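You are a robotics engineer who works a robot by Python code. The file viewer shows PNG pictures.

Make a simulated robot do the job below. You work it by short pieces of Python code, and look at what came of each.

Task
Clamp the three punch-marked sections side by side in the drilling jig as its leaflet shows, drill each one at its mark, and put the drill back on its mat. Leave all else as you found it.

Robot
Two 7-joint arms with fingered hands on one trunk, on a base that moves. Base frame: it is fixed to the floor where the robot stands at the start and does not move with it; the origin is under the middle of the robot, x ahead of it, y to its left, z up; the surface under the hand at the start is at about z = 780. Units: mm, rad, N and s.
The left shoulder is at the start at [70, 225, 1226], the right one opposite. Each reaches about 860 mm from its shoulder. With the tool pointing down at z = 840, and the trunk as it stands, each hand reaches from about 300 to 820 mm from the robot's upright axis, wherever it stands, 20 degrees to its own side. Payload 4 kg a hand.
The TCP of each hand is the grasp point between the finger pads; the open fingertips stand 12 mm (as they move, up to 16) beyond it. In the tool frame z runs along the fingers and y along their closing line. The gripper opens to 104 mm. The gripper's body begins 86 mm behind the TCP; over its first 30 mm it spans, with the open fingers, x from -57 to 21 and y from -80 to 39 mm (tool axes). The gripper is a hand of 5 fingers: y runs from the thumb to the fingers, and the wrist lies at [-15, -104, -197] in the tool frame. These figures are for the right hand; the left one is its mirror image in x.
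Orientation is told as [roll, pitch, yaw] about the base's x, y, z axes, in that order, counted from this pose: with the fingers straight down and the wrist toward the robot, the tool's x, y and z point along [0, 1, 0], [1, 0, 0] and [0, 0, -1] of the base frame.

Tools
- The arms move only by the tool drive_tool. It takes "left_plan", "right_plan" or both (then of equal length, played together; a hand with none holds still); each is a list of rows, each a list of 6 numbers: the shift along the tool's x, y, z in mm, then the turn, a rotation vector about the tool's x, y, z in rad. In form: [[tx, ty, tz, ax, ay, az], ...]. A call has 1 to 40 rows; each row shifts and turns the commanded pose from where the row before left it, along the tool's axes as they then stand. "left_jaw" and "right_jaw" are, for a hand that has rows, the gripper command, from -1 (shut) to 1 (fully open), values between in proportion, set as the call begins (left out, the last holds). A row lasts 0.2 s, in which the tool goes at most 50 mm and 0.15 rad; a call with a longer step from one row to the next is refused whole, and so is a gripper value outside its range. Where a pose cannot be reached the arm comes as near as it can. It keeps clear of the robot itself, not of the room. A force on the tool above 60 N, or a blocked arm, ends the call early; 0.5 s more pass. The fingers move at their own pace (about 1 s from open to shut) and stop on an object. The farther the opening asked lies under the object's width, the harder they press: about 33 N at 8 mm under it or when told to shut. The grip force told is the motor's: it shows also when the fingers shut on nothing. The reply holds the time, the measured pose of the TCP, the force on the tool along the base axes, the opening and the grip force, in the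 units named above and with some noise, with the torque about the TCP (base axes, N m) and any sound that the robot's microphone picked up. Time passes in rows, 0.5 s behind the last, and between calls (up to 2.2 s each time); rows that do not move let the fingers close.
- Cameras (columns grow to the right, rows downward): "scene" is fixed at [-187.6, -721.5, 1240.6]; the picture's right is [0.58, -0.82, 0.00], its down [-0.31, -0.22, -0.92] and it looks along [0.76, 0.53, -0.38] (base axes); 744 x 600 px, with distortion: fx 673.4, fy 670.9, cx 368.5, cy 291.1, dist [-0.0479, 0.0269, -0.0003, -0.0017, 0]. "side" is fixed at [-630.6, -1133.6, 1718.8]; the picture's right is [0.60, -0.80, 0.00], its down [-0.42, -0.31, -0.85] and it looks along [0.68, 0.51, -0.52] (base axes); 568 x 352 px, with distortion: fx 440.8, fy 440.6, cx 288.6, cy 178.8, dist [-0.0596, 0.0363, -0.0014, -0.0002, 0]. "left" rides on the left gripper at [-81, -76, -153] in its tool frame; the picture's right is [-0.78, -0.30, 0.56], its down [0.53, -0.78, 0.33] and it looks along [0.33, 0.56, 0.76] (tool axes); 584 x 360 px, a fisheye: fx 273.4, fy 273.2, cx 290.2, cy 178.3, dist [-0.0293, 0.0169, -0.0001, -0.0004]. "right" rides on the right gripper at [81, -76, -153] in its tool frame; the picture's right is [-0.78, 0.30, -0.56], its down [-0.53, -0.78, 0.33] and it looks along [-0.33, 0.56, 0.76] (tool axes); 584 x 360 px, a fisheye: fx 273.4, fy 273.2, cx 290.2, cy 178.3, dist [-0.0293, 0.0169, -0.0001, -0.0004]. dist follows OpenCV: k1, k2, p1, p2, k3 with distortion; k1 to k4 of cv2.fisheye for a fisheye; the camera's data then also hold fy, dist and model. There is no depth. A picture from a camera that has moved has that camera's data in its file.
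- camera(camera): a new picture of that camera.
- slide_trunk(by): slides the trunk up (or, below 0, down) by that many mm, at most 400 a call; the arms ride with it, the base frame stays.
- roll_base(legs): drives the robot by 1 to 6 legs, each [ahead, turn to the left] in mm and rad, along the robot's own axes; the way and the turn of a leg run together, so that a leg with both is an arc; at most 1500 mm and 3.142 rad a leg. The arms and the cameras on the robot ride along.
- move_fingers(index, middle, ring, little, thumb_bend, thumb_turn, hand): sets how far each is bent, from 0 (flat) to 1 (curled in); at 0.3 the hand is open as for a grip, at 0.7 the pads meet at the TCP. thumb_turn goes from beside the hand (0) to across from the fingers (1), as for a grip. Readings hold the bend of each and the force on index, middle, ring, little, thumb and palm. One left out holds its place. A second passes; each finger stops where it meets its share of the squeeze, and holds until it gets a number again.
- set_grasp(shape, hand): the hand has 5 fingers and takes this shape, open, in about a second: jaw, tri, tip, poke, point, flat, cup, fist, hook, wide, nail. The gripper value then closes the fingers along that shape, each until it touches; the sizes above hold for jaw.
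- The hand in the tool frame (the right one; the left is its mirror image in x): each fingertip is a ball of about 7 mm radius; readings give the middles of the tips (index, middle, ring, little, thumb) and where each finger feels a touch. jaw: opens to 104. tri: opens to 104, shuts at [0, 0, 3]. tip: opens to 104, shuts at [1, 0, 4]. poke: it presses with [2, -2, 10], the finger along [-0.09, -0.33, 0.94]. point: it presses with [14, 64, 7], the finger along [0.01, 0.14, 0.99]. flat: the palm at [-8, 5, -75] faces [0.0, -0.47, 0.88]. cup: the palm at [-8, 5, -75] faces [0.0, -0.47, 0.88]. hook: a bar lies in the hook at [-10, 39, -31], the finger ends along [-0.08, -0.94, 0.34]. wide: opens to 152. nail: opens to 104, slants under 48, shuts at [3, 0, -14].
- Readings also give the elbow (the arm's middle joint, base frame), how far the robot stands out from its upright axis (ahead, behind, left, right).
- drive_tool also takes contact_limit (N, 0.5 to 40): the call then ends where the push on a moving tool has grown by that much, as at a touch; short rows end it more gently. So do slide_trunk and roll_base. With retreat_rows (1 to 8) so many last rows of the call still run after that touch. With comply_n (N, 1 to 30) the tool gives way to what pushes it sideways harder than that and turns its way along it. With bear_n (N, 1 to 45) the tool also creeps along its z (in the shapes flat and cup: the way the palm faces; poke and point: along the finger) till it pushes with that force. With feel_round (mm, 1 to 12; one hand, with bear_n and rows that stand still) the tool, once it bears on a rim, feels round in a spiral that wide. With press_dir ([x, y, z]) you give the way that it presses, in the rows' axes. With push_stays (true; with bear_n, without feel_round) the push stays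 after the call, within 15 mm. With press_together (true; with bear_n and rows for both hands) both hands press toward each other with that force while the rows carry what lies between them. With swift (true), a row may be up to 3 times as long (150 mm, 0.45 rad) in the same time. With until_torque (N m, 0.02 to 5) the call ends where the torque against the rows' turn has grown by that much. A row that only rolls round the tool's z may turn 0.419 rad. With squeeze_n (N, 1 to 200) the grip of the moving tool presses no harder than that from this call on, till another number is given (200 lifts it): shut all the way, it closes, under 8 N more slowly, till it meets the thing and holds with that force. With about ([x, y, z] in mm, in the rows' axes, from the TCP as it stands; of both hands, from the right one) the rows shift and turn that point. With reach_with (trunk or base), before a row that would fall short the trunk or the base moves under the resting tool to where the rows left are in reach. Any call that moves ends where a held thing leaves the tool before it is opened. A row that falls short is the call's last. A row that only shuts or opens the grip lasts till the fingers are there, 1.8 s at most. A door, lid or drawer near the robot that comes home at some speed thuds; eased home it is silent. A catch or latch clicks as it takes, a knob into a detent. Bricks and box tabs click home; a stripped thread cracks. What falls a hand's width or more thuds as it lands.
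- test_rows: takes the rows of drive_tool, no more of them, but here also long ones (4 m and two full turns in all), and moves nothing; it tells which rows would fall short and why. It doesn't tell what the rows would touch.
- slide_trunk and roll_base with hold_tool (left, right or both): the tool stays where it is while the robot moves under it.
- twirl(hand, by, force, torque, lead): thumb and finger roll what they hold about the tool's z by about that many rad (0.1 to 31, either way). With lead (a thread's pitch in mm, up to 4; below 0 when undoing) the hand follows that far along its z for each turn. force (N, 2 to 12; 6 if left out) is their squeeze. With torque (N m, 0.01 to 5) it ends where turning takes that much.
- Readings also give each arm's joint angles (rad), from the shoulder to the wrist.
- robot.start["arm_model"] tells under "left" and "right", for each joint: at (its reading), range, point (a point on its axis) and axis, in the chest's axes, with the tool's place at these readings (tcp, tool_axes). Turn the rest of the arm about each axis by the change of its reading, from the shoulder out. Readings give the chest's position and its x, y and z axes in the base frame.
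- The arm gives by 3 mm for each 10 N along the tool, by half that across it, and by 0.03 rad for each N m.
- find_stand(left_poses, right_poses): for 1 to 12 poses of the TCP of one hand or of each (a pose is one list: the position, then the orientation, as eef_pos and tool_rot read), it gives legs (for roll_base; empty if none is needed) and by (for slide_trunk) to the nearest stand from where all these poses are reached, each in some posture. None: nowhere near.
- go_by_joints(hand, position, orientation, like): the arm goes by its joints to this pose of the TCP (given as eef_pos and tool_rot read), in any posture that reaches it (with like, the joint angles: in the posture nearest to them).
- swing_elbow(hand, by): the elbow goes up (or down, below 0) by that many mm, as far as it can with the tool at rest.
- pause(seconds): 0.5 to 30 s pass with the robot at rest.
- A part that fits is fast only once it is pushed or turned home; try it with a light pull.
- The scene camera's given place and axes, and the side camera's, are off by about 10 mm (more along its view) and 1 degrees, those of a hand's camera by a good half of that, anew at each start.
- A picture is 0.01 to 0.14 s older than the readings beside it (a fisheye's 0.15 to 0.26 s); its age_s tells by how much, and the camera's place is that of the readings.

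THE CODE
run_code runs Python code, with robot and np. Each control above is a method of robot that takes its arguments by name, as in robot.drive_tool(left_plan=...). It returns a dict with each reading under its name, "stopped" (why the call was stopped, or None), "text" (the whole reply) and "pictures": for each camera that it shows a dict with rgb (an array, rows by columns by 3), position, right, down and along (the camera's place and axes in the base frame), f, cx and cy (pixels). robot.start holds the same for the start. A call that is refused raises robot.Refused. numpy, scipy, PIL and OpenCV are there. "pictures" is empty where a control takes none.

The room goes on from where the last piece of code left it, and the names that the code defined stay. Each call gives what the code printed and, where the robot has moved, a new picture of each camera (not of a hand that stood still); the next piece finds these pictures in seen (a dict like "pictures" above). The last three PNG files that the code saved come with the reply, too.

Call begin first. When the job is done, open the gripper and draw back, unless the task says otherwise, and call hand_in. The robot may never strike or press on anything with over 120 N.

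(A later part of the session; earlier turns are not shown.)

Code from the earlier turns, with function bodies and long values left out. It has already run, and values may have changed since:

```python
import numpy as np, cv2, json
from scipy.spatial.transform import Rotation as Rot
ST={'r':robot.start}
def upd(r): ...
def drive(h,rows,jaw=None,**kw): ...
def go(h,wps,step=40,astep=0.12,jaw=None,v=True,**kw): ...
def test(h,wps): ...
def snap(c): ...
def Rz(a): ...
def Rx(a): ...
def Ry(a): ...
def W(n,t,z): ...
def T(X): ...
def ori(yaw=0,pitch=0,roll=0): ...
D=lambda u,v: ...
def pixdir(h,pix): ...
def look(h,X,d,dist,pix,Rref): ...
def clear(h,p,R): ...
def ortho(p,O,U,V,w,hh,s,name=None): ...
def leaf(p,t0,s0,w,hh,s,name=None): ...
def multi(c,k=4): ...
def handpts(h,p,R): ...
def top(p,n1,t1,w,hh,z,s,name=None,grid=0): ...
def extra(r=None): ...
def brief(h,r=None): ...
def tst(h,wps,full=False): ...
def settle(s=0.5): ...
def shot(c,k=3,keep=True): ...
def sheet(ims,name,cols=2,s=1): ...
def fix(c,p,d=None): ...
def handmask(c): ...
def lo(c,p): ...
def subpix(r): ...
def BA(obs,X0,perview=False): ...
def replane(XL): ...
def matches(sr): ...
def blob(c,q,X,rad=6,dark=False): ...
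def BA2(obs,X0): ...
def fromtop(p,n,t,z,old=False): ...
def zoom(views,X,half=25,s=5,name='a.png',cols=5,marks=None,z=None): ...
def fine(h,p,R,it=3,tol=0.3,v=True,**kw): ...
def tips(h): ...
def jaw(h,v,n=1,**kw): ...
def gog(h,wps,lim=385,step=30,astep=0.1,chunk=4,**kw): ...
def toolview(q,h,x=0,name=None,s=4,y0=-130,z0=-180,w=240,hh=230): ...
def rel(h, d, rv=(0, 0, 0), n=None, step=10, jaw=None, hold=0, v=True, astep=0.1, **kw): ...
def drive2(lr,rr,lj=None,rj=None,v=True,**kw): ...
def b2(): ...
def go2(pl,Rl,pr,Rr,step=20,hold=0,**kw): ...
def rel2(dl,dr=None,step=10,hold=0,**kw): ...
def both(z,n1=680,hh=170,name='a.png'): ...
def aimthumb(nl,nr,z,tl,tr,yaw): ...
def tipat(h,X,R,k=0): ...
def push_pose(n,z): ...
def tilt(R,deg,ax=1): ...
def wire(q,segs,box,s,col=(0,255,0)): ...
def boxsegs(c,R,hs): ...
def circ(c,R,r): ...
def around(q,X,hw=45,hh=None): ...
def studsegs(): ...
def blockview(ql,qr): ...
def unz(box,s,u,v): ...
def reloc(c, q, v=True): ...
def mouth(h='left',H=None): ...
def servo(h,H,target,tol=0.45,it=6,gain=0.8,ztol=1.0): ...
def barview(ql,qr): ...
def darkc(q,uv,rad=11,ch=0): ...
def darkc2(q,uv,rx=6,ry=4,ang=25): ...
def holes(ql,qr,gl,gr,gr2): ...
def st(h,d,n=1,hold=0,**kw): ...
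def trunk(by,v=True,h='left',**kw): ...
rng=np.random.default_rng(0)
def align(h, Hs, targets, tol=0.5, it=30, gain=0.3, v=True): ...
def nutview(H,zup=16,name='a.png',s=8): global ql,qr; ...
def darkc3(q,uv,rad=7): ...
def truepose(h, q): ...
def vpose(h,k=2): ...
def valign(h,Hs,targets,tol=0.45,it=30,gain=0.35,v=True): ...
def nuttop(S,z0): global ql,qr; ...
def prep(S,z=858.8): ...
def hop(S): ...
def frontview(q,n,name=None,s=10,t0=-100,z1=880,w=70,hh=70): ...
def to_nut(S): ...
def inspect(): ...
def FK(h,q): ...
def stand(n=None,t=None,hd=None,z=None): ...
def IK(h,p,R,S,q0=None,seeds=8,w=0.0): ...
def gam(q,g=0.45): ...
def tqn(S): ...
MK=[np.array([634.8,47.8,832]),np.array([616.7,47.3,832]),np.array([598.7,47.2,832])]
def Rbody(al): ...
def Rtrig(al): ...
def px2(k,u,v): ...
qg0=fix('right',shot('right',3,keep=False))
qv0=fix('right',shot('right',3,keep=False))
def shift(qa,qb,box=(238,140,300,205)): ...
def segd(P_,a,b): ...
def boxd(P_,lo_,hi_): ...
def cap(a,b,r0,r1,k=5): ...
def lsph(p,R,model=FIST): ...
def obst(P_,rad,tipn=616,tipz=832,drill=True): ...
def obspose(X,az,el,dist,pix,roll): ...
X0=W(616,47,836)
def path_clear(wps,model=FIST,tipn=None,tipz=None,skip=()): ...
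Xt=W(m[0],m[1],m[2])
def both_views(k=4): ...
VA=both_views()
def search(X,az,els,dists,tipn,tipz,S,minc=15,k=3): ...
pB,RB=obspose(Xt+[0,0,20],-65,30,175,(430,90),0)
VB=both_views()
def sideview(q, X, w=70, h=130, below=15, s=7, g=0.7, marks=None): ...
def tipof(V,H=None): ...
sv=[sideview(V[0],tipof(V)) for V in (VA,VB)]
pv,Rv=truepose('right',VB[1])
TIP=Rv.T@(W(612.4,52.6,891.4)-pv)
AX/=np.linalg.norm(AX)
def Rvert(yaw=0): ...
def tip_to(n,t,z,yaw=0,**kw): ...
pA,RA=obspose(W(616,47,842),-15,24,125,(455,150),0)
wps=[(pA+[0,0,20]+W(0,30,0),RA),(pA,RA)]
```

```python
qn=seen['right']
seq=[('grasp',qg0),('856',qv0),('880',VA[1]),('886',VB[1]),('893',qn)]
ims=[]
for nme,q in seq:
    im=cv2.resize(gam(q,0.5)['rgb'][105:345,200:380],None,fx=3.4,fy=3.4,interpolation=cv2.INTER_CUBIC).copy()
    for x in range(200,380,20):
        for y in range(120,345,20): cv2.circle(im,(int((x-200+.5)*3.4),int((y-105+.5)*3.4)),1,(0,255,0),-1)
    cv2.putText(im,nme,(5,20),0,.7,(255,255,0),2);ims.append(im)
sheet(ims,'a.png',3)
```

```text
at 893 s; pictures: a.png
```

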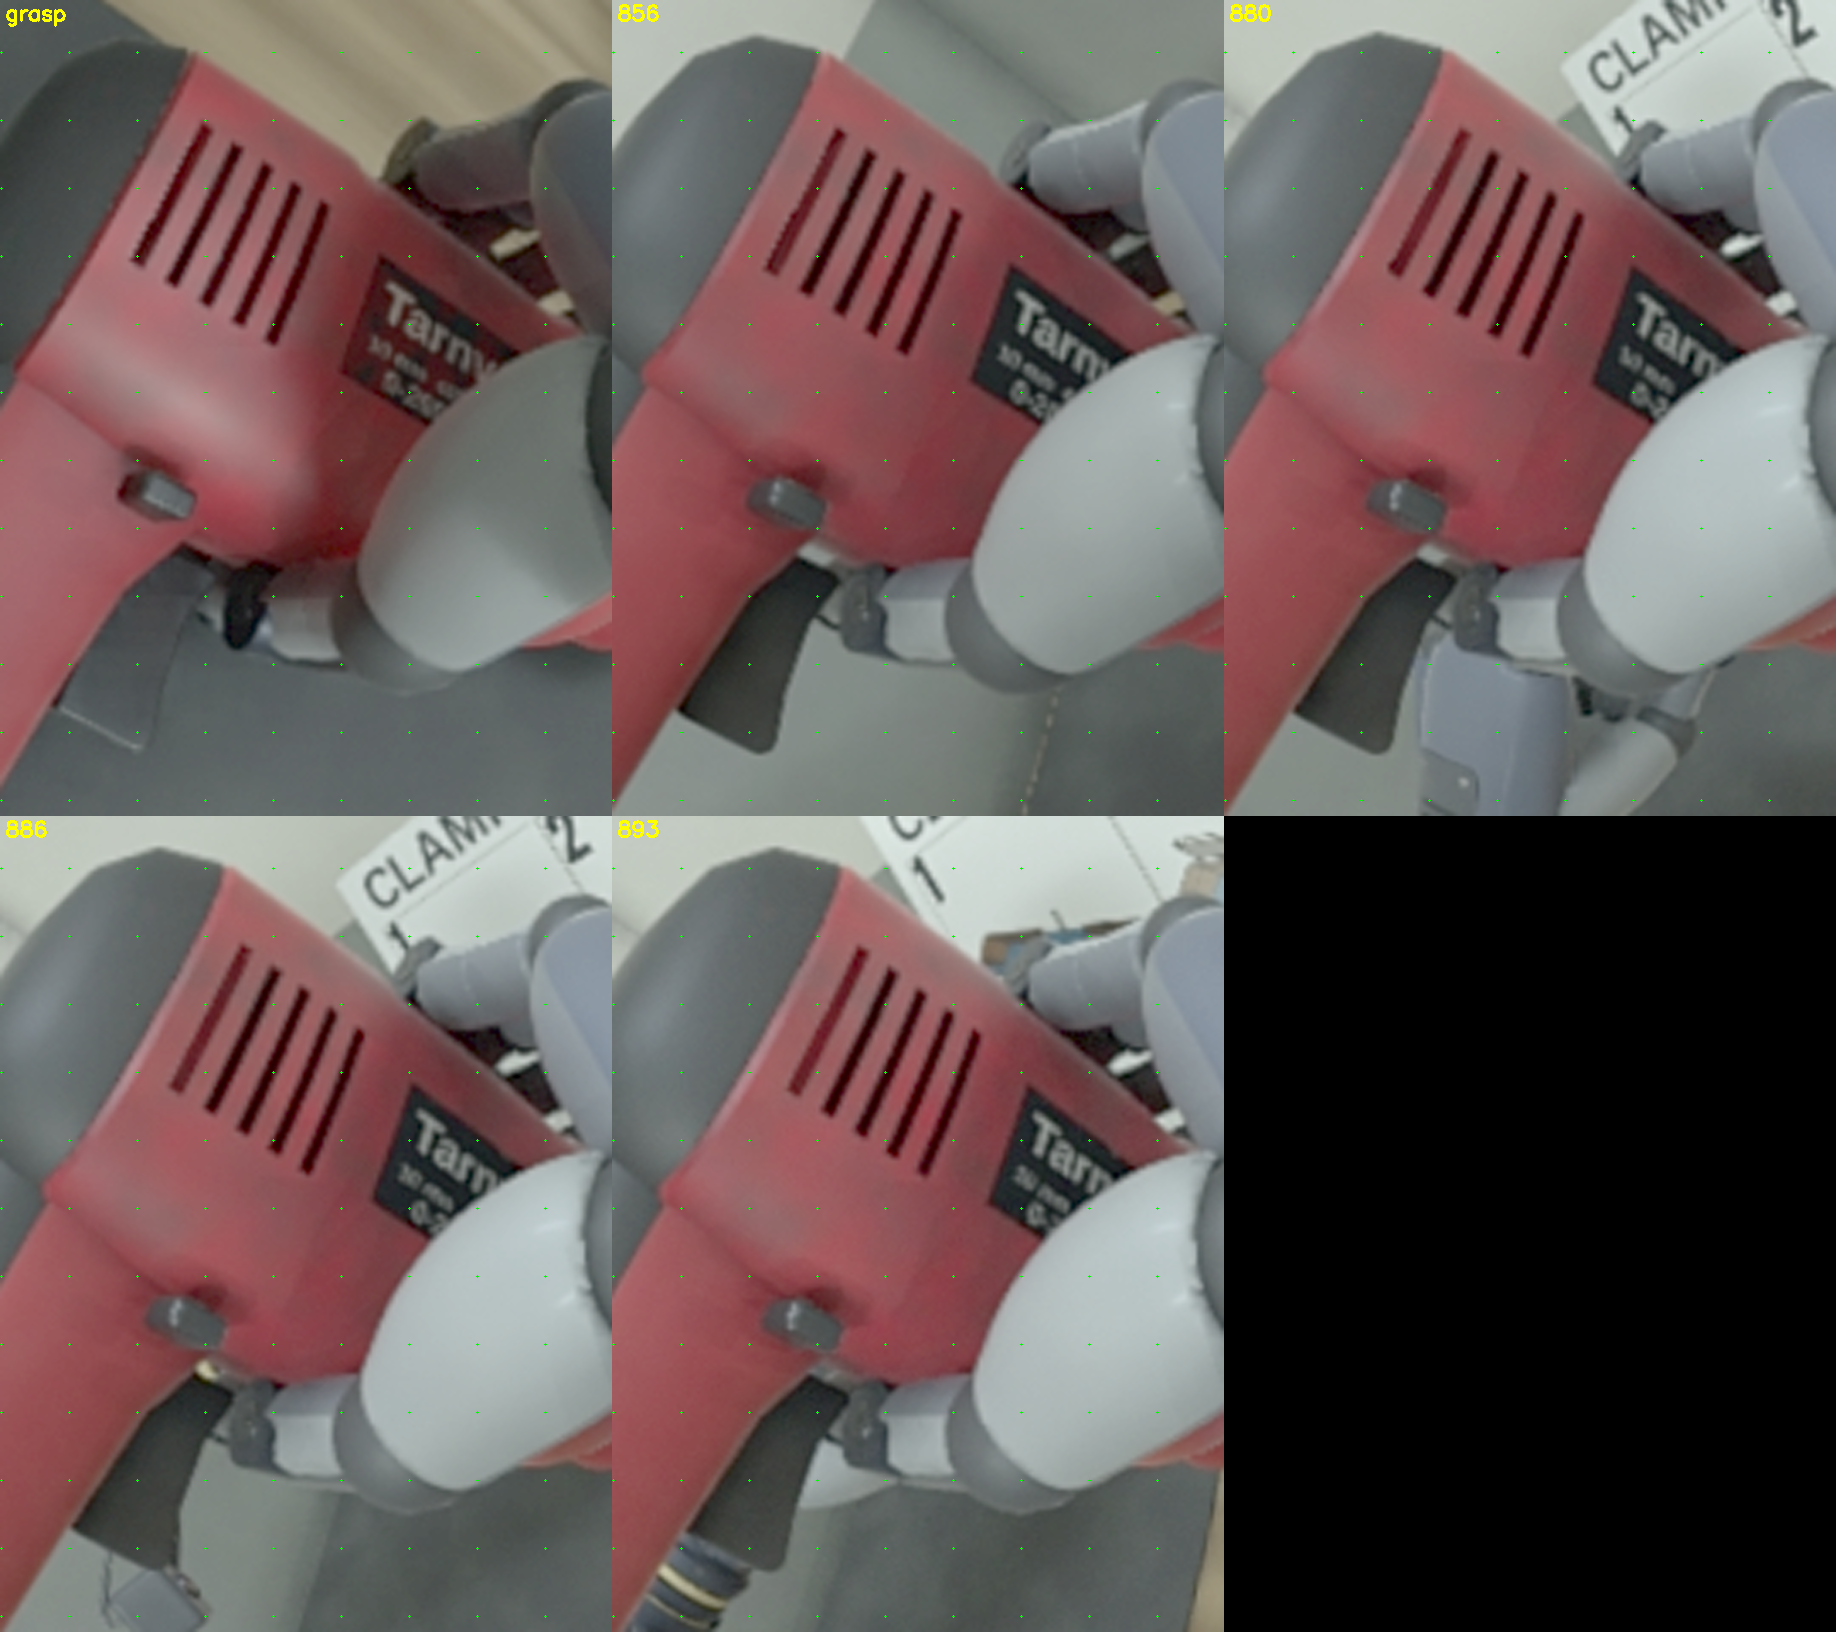

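```python
WD=13.1
def Fz(h='right'):
    r=ST['r'];return r.get(h+'_mean force',r[h+'_force'])[2]
def push(): settle();return Fz()+WD
trunk(-22,h='right',contact_limit=5);print('push',push(),mouth('right',TIP));brief('right')
gog('left',[(pA+W(0,25,10),RA),(pA,RA)],step=25)
VA=both_views();print('push',Fz()+WD,T(tipof(VA)))
def markview(q,M,s=16,w=40,h=50,below=14):
    im,O,U=sideview(q,W(*M),w,h,below,s,0.8);return im,U
a,U=markview(VA[0],MK[1]);print(T(U),T(VA[0]['position']))
b=top(VA[0],MK[1][0]+25,MK[1][1]+20,40,50,832,16,None,5)
sheet([a,b],'a.png',2)
```

```text
trunk -22 chest z 1225.5 F [ 0.6 -0.5 -9.1] stopped the force on the tool changed by as much as was asked; the commanded p
push 3.0600000000000005 [615.27   48.191 832.794]
right t 895.7 ntz [ 616.2   65.9 1013.8] rpy [87.1  0.6 -0.2] F [ -0.3   0.9 -10.3] Tq [ 0.14 -0.35  0.04] gap 51.8 gf 33.0 ff [17.4, 8.2, 5.2, 2.7, 35.0, 0.0] elb [ 345. -393.  970.] stopped: None
   >> left_mean force: [-0.23, -0.49, -0.17]
   >> right_mean force: [-0.27, 0.01, -10.04]
   >> right_touch: [[5.7, 35.4, -1.8], [-11.6, 34.5, -0.2], [-28.1, 34.9, 0.5], [-42.8, 33.5, -16.4], [-1.2, -32.3, -2.7]]
left t 897.8 ntz [675.4 149.8 854. ] rpy [ 12.4 -44.9 -13.2] F [-0.6  0.2  0. ] Tq [-0.04 -0.01  0.03] gap 0.1 gf 0.1 ff [0.1, 0.0, 0.0, 0.0, 0.0, 0.0] elb [151. 208. 923.] stopped: None
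   >> right_touch: [[4.9, 35.7, -1.5], [-11.1, 34.1, 0.0], [-28.2, 34.8, 0.5], [-43.1, 33.4, -16.2], [0.0, -31.7, -2.8]]
push 3.5199999999999996 [616.506  48.068 832.722]
[-0.189 -0.982  0.   ] [505.829  68.603 890.492]
at 898 s; pictures: scene, right, left, side, a.png
```

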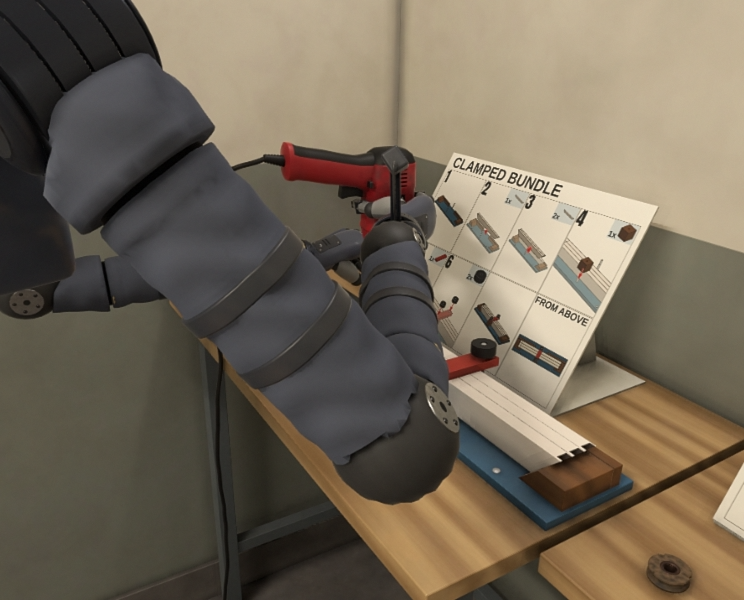

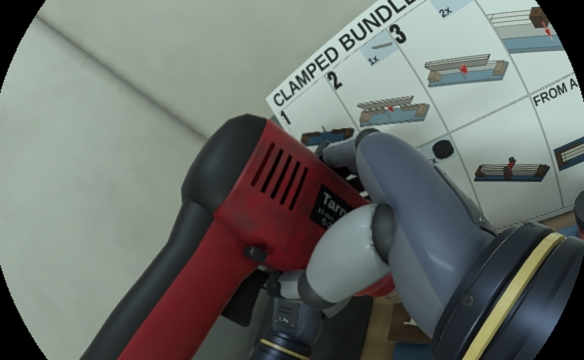

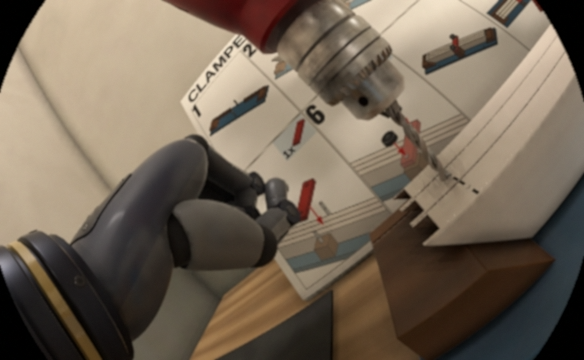

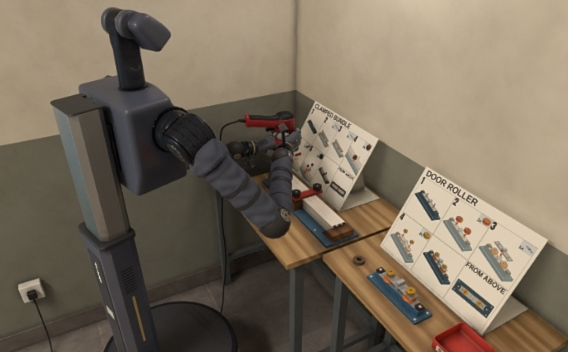

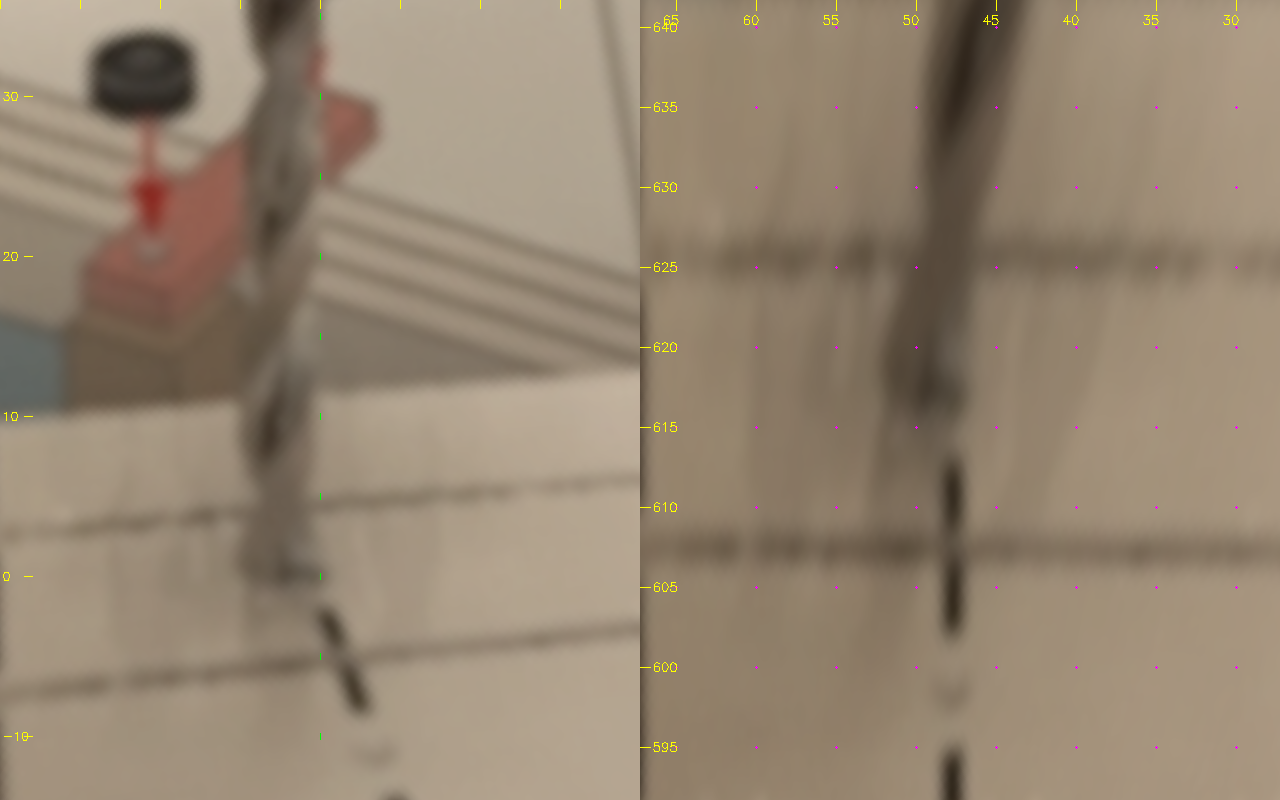

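```python
search(W(616,47,838),-68,(20,26,32),(130,150,170,190),[598,635],832,stand(),k=4)
search(W(616,47,838),-58,(20,26,32),(120,135,150,170),[598,635],832,stand(),k=4)
```

```text
-58 (20, 150, (420, 80), 20, 15) tcp [721. 115. 859.] ik 0 [ 1.   0.2 -1.2  0.7 -0.5  0.6  0.9] elb [ 279.  288. 1051.] wr [570. 254. 949.]
-58 (20, 150, (500, 130), 20, 19) tcp [720. 112. 915.] ik 0 [ 0.9  0.2 -0.9  0.7 -0.4  0.8  0.6] elb [ 261.  275. 1020.] wr [559. 266. 932.]
-58 (32, 170, (480, 170), 0, 29) tcp [716. 112. 890.] ik 0 [ 0.8 -0.1  0.1  0.7  1.3 -1.1 -1.8] elb [ 276.  185. 1003.] wr [572. 269. 959.]
-58 (20, 170, (420, 80), 20, 27) tcp [711. 131. 866.] ik 0 [ 1.   0.3 -1.2  0.8 -0.5  0.6  0.9] elb [ 268.  308. 1053.] wr [560. 270. 956.]
at 898 s; pictures: none, as the robot has not moved
```

```python
pB,RB=obspose(W(616,47,838),-58,23,160,(450,100),20)
MIDAB=(W(700,160,875),ori(-30,-42,18))
wps=[MIDAB,(pB,RB)];print(T(pB),path_clear(wps));tst('left',wps)
gog('left',wps,step=30,astep=0.13,chunk=6)
VB=both_views();print('push',Fz()+WD,T(tipof(VB)))
def show(V,M,name='a.png'):
    a,U=markview(V[0],M);print('U',T(U).round(3),'cam',T(V[0]['position']).round(1))
    b=top(V[0],M[0]+25,M[1]+20,40,50,832,16,None,5)
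    sheet([a,b],name,2)
show(VB,MK[1])
```

```text
[717.981 116.357 884.678] {'jig': 37, 'leaf': 32, 'chuck': 48, 'body': 37, 'rhand': 34}
   test: every row is in reach
left t 901.4 ntz [718.4 116.1 885.1] rpy [ 36.4 -36.4 -73. ] F [-0.7  0.1  0.8] Tq [0.01 0.04 0.01] gap 0.1 gf 0.0 ff [0.1, 0.0, 0.1, 0.0, 0.1, 0.0] elb [ 283.  311. 1084.] stopped: None
   >> right_touch: [[7.2, 34.5, -2.7], [-12.3, 34.4, 0.1], [-28.3, 35.4, 0.0], [-42.9, 33.5, -18.3], [-0.2, -32.0, -2.5]]
push 3.049999999999999 [616.375  47.754 832.578]
U [-0.825 -0.565  0.   ] cam [534.2 167.9 895.9]
at 902 s; pictures: scene, left, side, a.png
```

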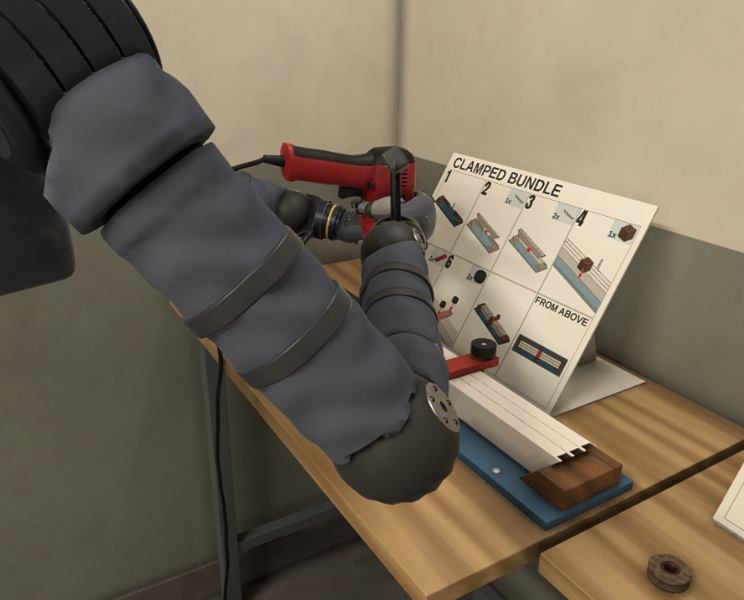

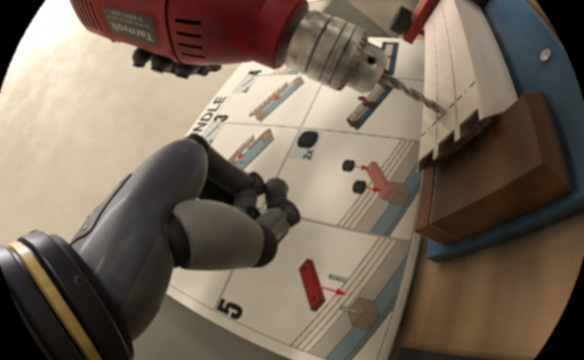

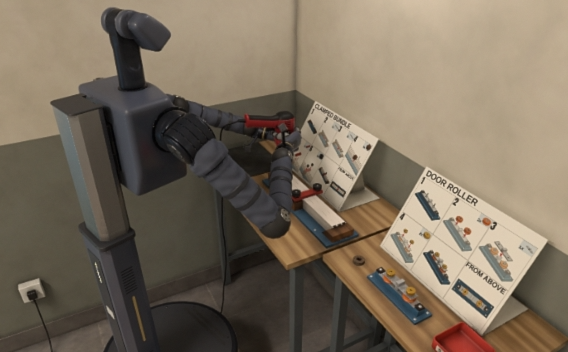

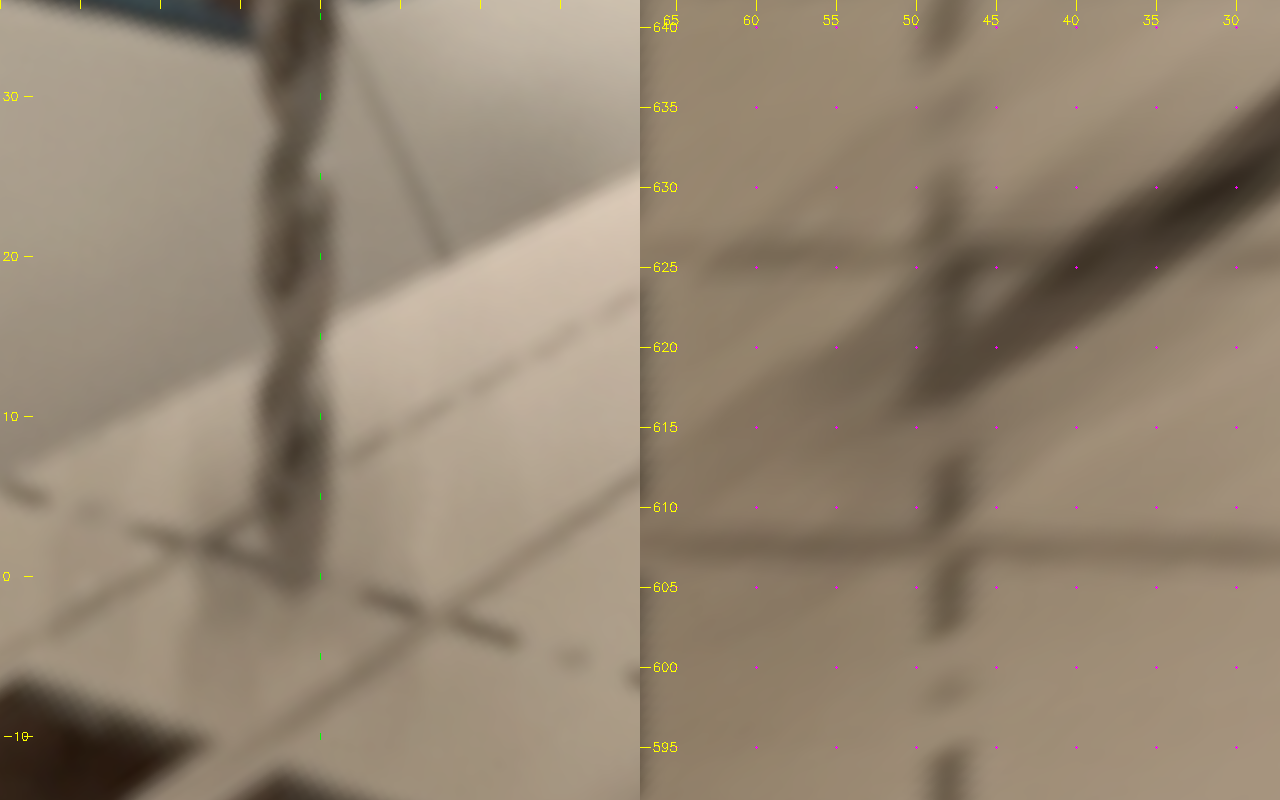

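```python
def set_tip(V,X):
    global TIP
    p,R=truepose('right',V[1]);TIP=R.T@(W(*X)-p)
def sv_gray(q,X,w=44,h=76,below=10,s=8):
    d=X-q['position'];d[2]=0;d/=np.linalg.norm(d);U=np.array([d[1],-d[0],0]);O=X-U*w/2+np.array([0,0,h-below])
    im=ortho(q,O,U,np.array([0,0,-1.]),w,h,s);return cv2.cvtColor(im,cv2.COLOR_RGB2GRAY).astype(np.float32),U
def make_tpl(q,X):
    g,U=sv_gray(q,W(*X));s=8;c=22*s;v=lambda z:int((66-z)*s)
    t1=g[v(56):v(1),c-11*s:c+11*s].copy();m1=np.zeros_like(t1,np.uint8);m1[:14*s,:]=255;m1[:,9*s:13*s]=255
    t2=g[v(9):v(1),c-4*s:c+4*s].copy()
    return t1,m1,t2
def track(q,Xp,tpl):
    t1,m1,t2=tpl;g,U=sv_gray(q,Xp);s=8;c=22*s;v=lambda z:int((66-z)*s)
    r=cv2.matchTemplate(g,t1,cv2.TM_CCOEFF_NORMED,mask=m1);a=subpix(r)
    du=(a[0]-(c-11*s))/s;dv=-(a[1]-v(56))/s
    y=int(round(v(9)-dv*s));x=int(round(c-4*s+du*s))
    r2=cv2.matchTemplate(g[y-3:y+8*s+3,x-16:x+8*s+16],t2,cv2.TM_CCOEFF_NORMED);row=r2.max(0);i=int(np.clip(row.argmax(),1,len(row)-2))
    f=0.5*(row[i-1]-row[i+1])/(row[i-1]-2*row[i]+row[i+1]);du2=(x-16+i+f-(c-4*s))/s
    return du,dv,du2,a[2],row.max(),T(U)
set_tip(VA,(616.9,50.0,832));print(TIP)
TPL=make_tpl(VA[0],(616.9,50.0,832))
print(track(VA[0],W(617,47,833),TPL))
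MKL=[m+np.array([0,0.5,0]) for m in MK]
def measure(k=1):
    ql=reloc('left',fix('left',multi('left',k)),v=False);qr=reloc('right',fix('right',multi('right',1)),v=False);V=(ql,qr)
    Xp=tipof(V);du,dv,du2,c1,c2,U=track(ql,Xp,TPL)
    d=du if (c2<0.8 or abs(du2-du)>1.2) else 0.5*(du+du2)
    X=T(Xp)+[0,d/U[1],0];set_tip(V,X)
    return X,V,(round(du,2),round(du2,2),round(dv,2),round(c1,2),round(c2,2))
gog('left',[MIDAB,(pA,RA)],step=30,astep=0.13,chunk=6)
settle();X,V,inf=measure(2);print(X,inf)
def hover(M,tol=0.45,it=14,zt=2.5,bias=-0.2):
    for k in range(it):
        X,V,inf=measure();e=np.array([M[0]-X[0],M[1]+bias-X[1],832+zt-X[2]]);print(k,ST['r']['time'],(X-M).round(2),inf,'Fz',ST['r']['right_force'][2])
        if np.linalg.norm(e[:2])<tol+0.03*max(0,k-5) and X[2]>832.9: return True
        g=0.9 if np.linalg.norm(e[:2])>2 else 0.5
        rel('right',[e[0]*g+rng.normal(0,.1),e[1]*g+rng.normal(0,.1),e[2]*0.8],n=1,hold=1,v=False)
    return False
rel('right',[0,0,3.5],n=1,v=False)
ok=hover(MKL[1])
trunk(-10,h='right',contact_limit=7);print('push',push())
X,VA,inf=measure(4);print(X-MKL[1],inf);show(VA,MKL[1])
```

```text
[-182.293    1.496   -6.526]
(np.float64(-2.95469781011343), np.float64(-1.1259303617989644), np.float32(-2.9464293), np.float32(0.99849665), np.float32(0.99821126), array([-0.191, -0.982,  0.   ]))
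left t 905.2 ntz [672.3 149.1 853.4] rpy [ 12.2 -45.  -13.5] F [-0.9  0.3 -0.5] Tq [-0.03  0.01  0.  ] gap 0.1 gf 0.0 ff [0.0, 0.0, 0.1, 0.0, 0.0, 0.1] elb [147. 209. 924.] stopped: None
   >> right_touch: [[6.0, 34.4, -3.4], [-11.6, 33.6, -0.4], [-28.0, 35.4, -1.0], [-42.0, 34.9, -14.8], [0.0, -32.1, -3.3]]
[617.407  49.992 831.869] (np.float64(-0.1), np.float32(-0.12), np.float64(0.35), np.float32(0.99), np.float32(0.97))
0 906.4 [1.48 1.77 1.36] (np.float64(-0.35), np.float32(-0.43), np.float64(0.24), np.float32(0.99), np.float32(0.9)) Fz -13.3
1 906.8 [0.1  2.14 3.07] (np.float64(-1.01), np.float32(-1.26), np.float64(-0.07), np.float32(0.95), np.float32(0.83)) Fz -13.1
2 907.5 [-0.33  0.22  4.25] (np.float64(0.27), np.float32(-0.14), np.float64(0.06), np.float32(0.91), np.float32(0.62)) Fz -13.2
3 908.1 [ 0.6  -0.91  1.71] (np.float64(0.5), np.float32(0.08), np.float64(0.45), np.float32(0.94), np.float32(0.79)) Fz -13.2
4 908.6 [-0.06 -0.86  2.36] (np.float64(0.8), np.float32(0.55), np.float64(-0.26), np.float32(0.95), np.float32(0.82)) Fz -12.8
5 909.1 [-0.19  0.02  2.42] (np.float64(-0.64), np.float32(-1.14), np.float64(-0.15), np.float32(0.95), np.float32(0.8)) Fz -12.1
trunk -10 chest z 1223.4 F [-0.3  0.3 -5.9] stopped the force on the tool changed by as much as was asked; the commanded p
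push 5.369999999999999
[ 0.391 -0.604 -0.093] (np.float64(1.26), np.float32(1.0), np.float64(0.56), np.float32(0.92), np.float32(0.9))
U [-0.169 -0.986  0.   ] cam [503.   67.3 883. ]
at 911 s; pictures: scene, left, side, a.png
```

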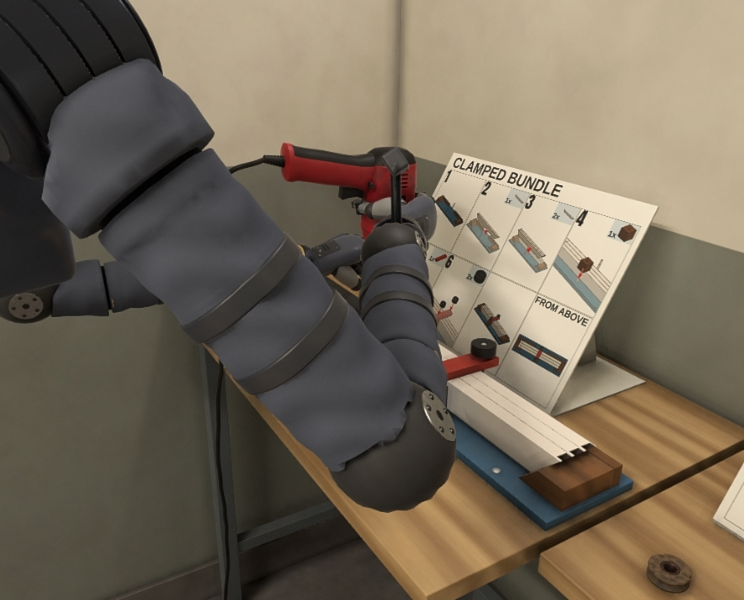

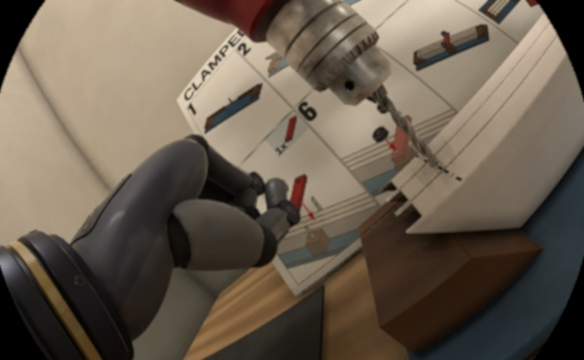

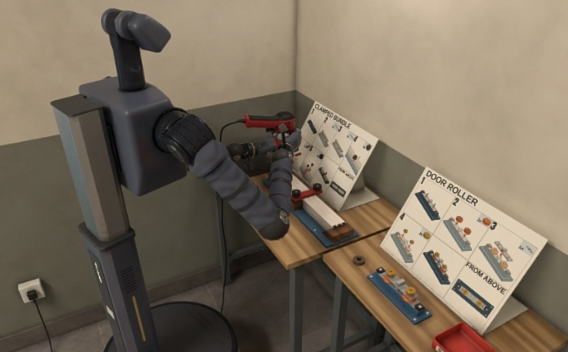

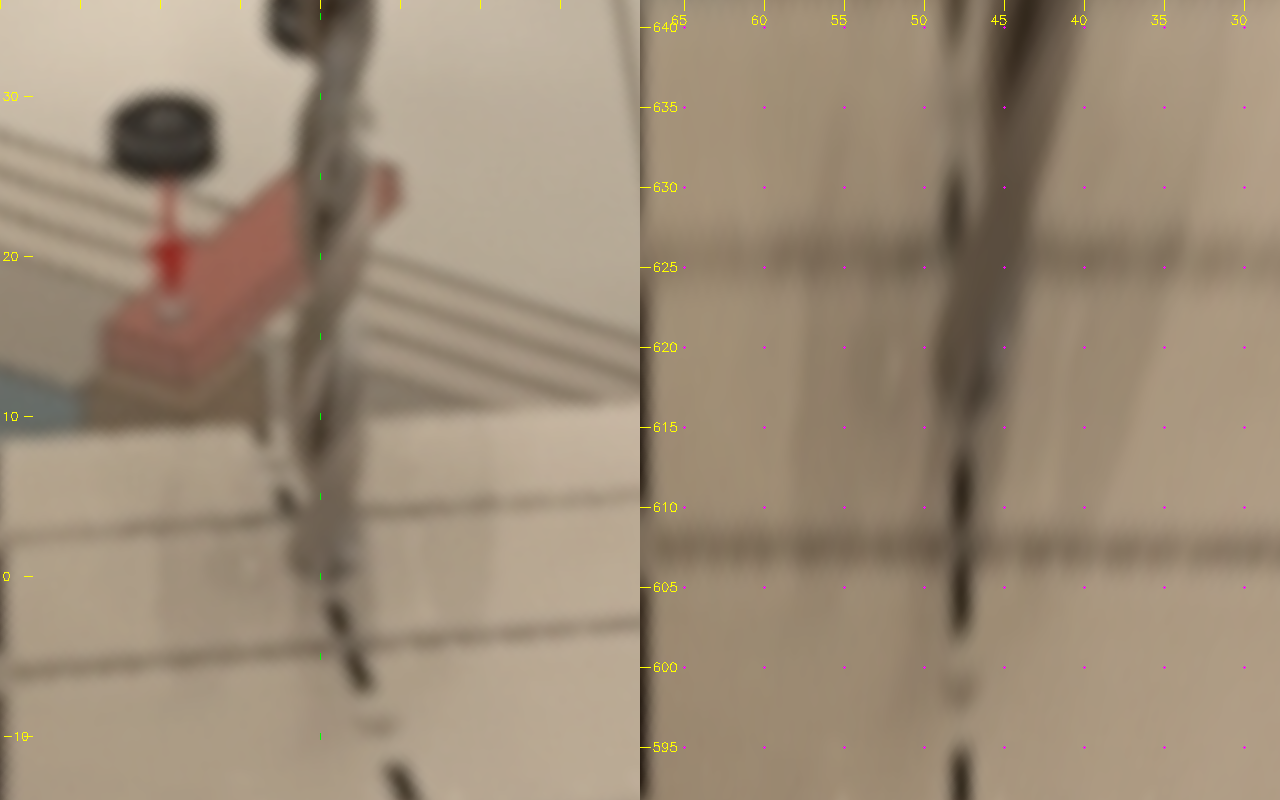

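```python
trunk(-3,h='right',contact_limit=6);print('push',push())
gog('left',[MIDAB,(pB,RB)],step=30,astep=0.13,chunk=6)
VB=both_views();print('push',Fz()+WD,T(tipof(VB)));show(VB,MKL[1])
def slerp(Ra,Rb,s): return Ra@Rot.from_rotvec(Rot.from_matrix(Ra.T@Rb).as_rotvec()*s).as_matrix()
RTG=Rtrig(90)
UP=[(W(690,185,930),ori(-30,-35,10)),(W(640,190,985),ori(0,-5,-30)),(W(595,150,1030),slerp(ori(0,0,-60),RTG,0.45)),(W(548,112,1055),RTG)]
print(path_clear(UP));tst('left',UP)
q0=ST['r']['left_joint angles']
for w in UP:
    o=IK('left',w[0],w[1],stand(),q0=q0,seeds=1,w=1)[0];q0=o[1];print(round(o[0]),o[1].round(1),'elb',o[2][3].round(),'wr',o[2][5].round())
```

```text
trunk -3 chest z 1224.0 F [ 0.   0.1 -3.4] stopped None
push 10.09
left t 915.4 ntz [717.8 114.6 884. ] rpy [ 35.8 -36.2 -72.8] F [-0.9  0.6  0.4] Tq [ 0.04 -0.02 -0.02] gap 0.1 gf 0.0 ff [0.0, 0.1, 0.1, 0.0, 0.0, 0.0] elb [ 285.  312. 1087.] stopped: None
   >> right_touch: [[5.4, 34.9, -3.5], [-10.9, 32.0, 1.2], [-28.4, 34.6, -0.8], [-42.1, 32.5, -14.8], [0.3, -31.6, -2.7]]
push 12.82 [616.198  47.095 831.632]
U [-0.824 -0.566  0.   ] cam [533.3 169.2 897.2]
{'jig': 56, 'leaf': 31, 'chuck': 50, 'body': 35, 'handle': 47, 'rhand': 31}
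   test: every row is in reach
0 [ 1.1  0.6 -1.5  1.3  0.4 -0.1  0.8] elb [ 232.  387. 1109.] wr [ 508.  267. 1031.]
0 [ 1.2  0.6 -1.2  1.4  1.4 -0.8  0.5] elb [ 227.  400. 1130.] wr [ 522.  302. 1139.]
0 [ 1.2  0.6 -1.1  1.3  1.9 -1.1  1.1] elb [ 225.  399. 1124.] wr [ 528.  331. 1143.]
0 [ 1.3  0.6 -1.2  1.3  2.2 -1.3  1.8] elb [ 236.  398. 1144.] wr [ 533.  309. 1159.]
at 916 s; pictures: scene, left, side, a.png
```

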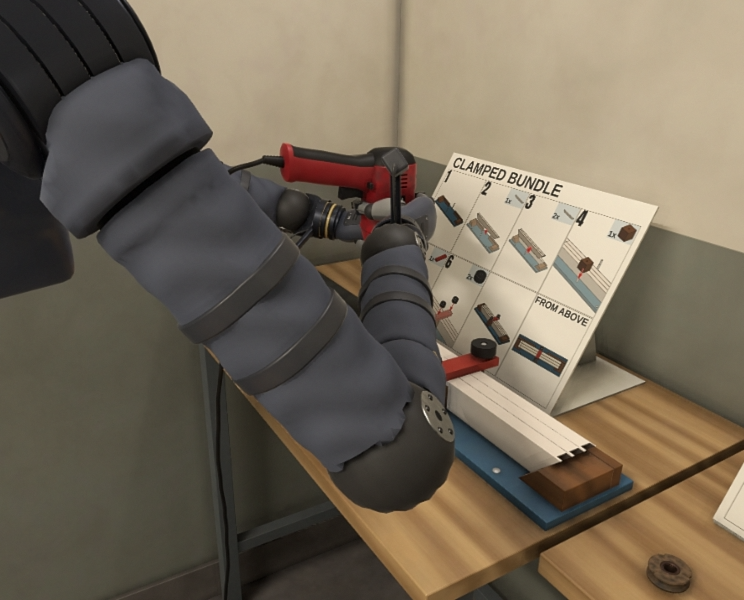

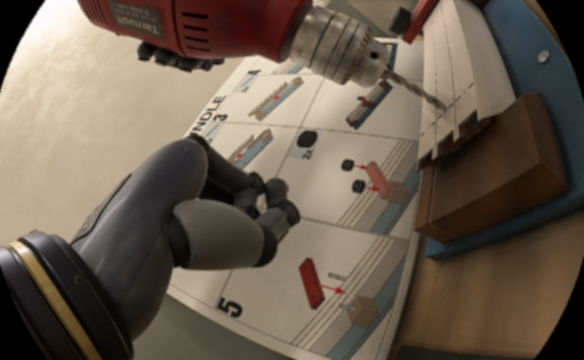

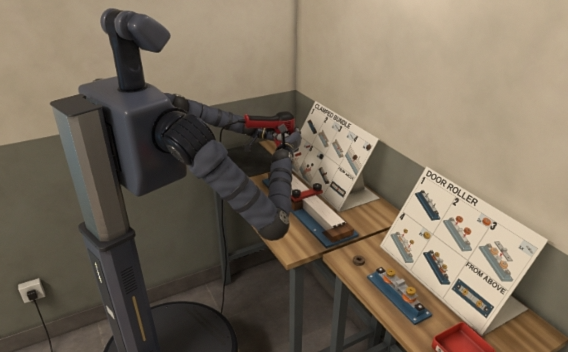

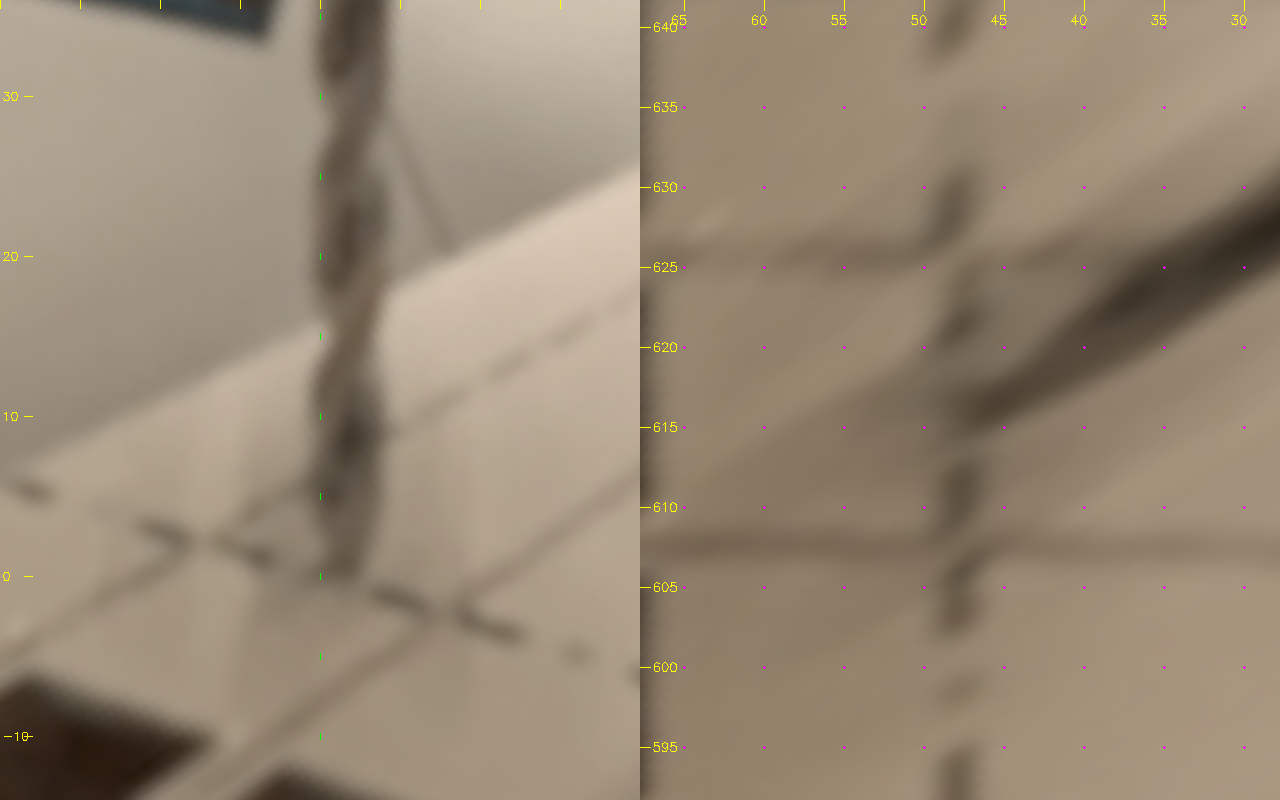

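```python
Xb=(614.8,47.8,832)
TPLB=make_tpl(VB[0],Xb);set_tip(VB,Xb)
def lat(M,tpl,k=2):
    ql=reloc('left',fix('left',multi('left',k)),v=False);du,dv,du2,c1,c2,U=track(ql,W(*M),tpl);return round(float(du),2),round(float(du2),2),round(float(dv),2),round(float(c1),2),round(float(c2),2),ql
print(lat(MKL[1],TPLB)[:5])
for k in range(8):
    a=lat(MKL[1],TPLB);p_=tipof((None,reloc('right',fix('right',multi('right',1)),v=False)))
    print(k,a[:5],T(p_).round(2),'F',T(ST['r']['right_force']).round(1))
    d=0.5*(a[0]+a[1])
    if abs(d)<0.4: break
    rel('right',[0.7*d/0.82+rng.normal(0,.1),0,0],n=1,hold=2,v=False)
VB=both_views();print('push',Fz()+WD,T(tipof(VB)));show(VB,MKL[1]);brief('right')
```

```text
(1.59, 1.59, -0.18, 1.0, 1.0)
0 (1.59, 1.58, -0.18, 1.0, 1.0) [614.8   47.81 832.01] F [0.4 0.4 0.2]
1 (1.47, 1.58, -0.19, 0.99, 1.0) [615.63  47.7  831.69] F [-0.2  1.2  0.2]
2 (1.34, 1.53, -0.13, 0.98, 1.0) [616.39  47.36 831.45] F [-0.2 -0.4 -0.2]
3 (1.07, 1.38, -0.09, 0.96, 1.0) [616.88  47.36 831.59] F [-0.8 -0.7 -0.5]
4 (0.78, 1.25, -0.1, 0.94, 0.99) [617.32  47.38 831.85] F [-1.3 -0.  -1.7]
5 (0.5, 1.13, -0.1, 0.91, 0.99) [618.22  47.7  831.68] F [-1.8  0.6 -0.8]
6 (0.4, 1.04, -0.05, 0.91, 0.99) [618.09  47.59 831.68] F [-0.9  1.2 -0.9]
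7 (0.05, 0.89, -0.1, 0.87, 0.99) [619.06  48.07 831.25] F [-1.8  0.7 -0.3]
push 12.7 [619.241  48.054 831.203]
U [-0.824 -0.567  0.   ] cam [533.1 169.3 897.2]
right t 922.0 ntz [ 621.2   62.3 1013.1] rpy [87.4  0.9 -0. ] F [-1.9 -0.2  0.3] Tq [ 0.04 -0.01 -0.02] gap 51.6 gf 33.3 ff [18.4, 6.5, 5.9, 3.3, 37.7, 0.0] elb [ 347. -392.  973.] stopped: None
   >> left_mean force: [0.18, -0.21, -0.32]
   >> right_mean force: [-1.46, 0.73, -0.4]
   >> right_touch: [[6.9, 35.4, -4.1], [-10.9, 31.0, 1.5], [-27.7, 33.9, -1.0], [-41.7, 33.3, -14.8], [1.0, -30.9, -3.5]]
at 922 s; pictures: scene, right, side, a.png
```

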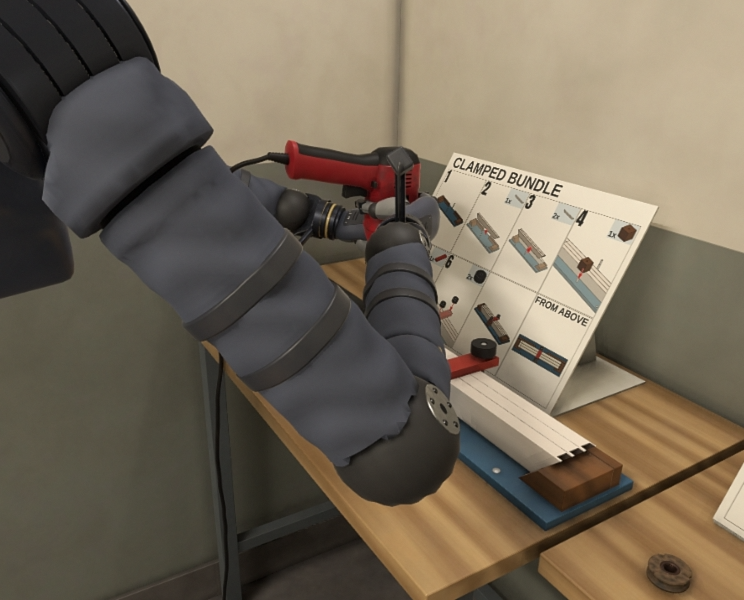

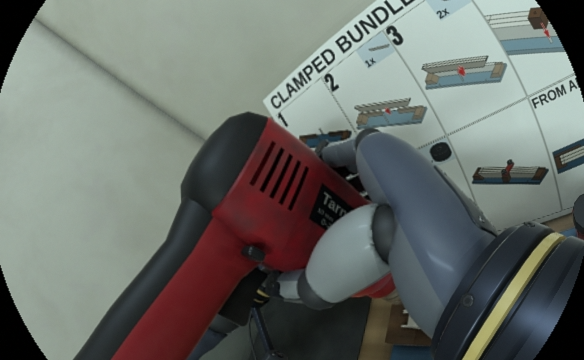

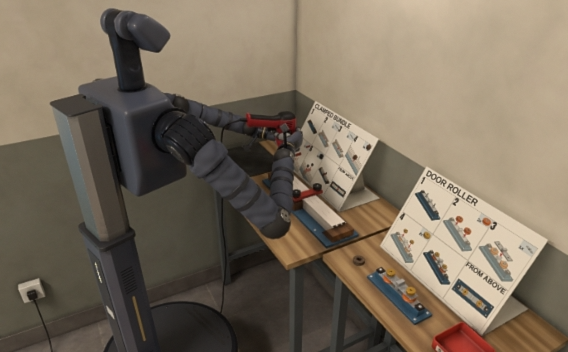

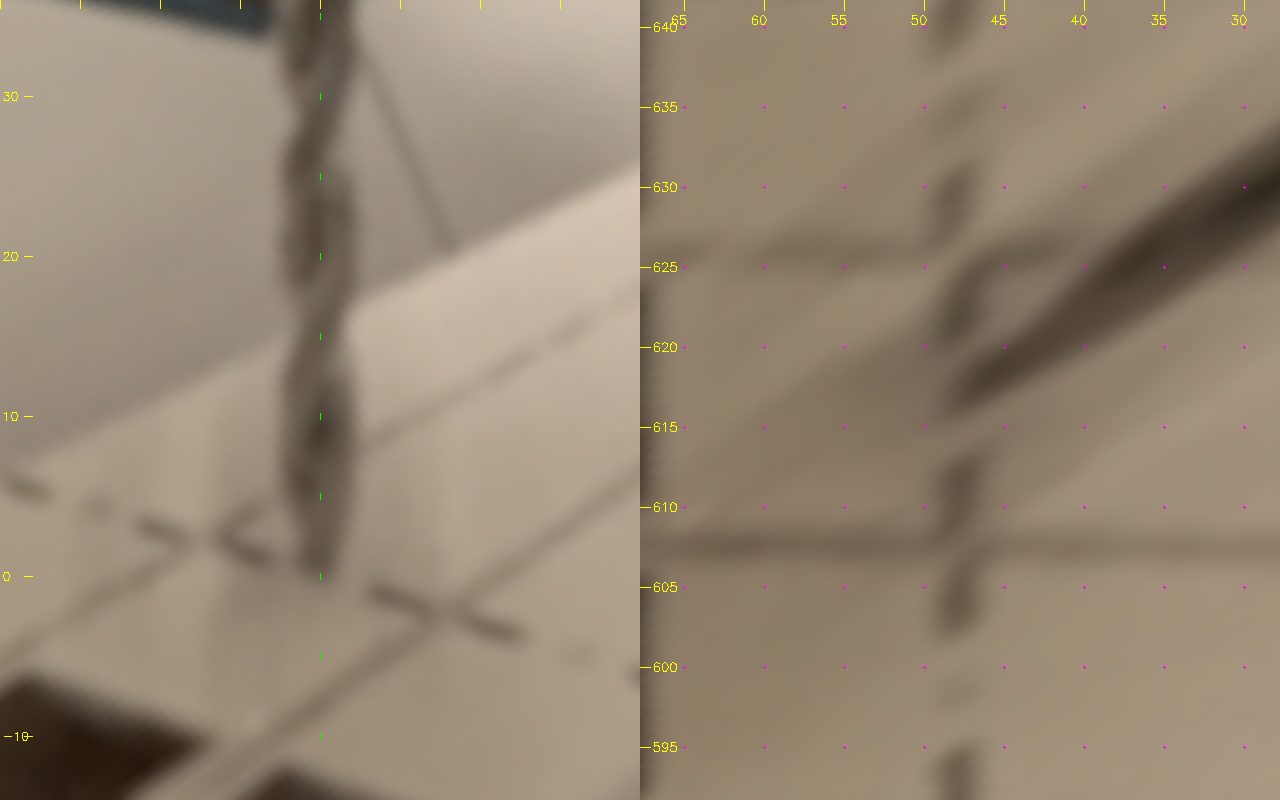

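```python
for k in range(3):
    settle(1.5);a=lat(MKL[1],TPLB);print(ST['r']['time'],a[:5],T(ST['r']['right_mean force']).round(2))
gog('left',[MIDAB,(pA,RA)],step=30,astep=0.13,chunk=6)
settle();a=lat(MKL[1],TPL,4);print(a[:5],T(ST['r']['right_mean force']).round(2));show((a[5],),MKL[1])
```

```text
923.5 (-0.93, -0.26, 0.08, 0.9, 0.97) [-1.68  0.25 -0.44]
925.0 (-1.0, -0.34, 0.09, 0.91, 0.97) [-2.23  0.33 -0.21]
926.5 (-1.04, -0.38, 0.11, 0.91, 0.97) [-1.89  0.07 -0.05]
left t 929.1 ntz [674.9 152.1 853.4] rpy [ 12.4 -44.8 -13.8] F [0.6 0.3 0.3] Tq [-0.    0.01  0.02] gap 0.1 gf 0.0 ff [0.1, 0.0, 0.0, 0.0, 0.0, 0.1] elb [153. 211. 922.] stopped: None
   >> right_touch: [[6.0, 34.5, -3.8], [-11.1, 30.9, 0.3], [-28.5, 34.8, -2.1], [-41.8, 32.6, -14.4], [-0.7, -32.3, -3.4]]
(0.58, 0.26, 0.57, 0.92, 0.86) [-2.41  0.41  0.27]
U [-0.209 -0.978  0.   ] cam [504.6  71.8 890.9]
at 930 s; pictures: scene, left, side, a.png
```

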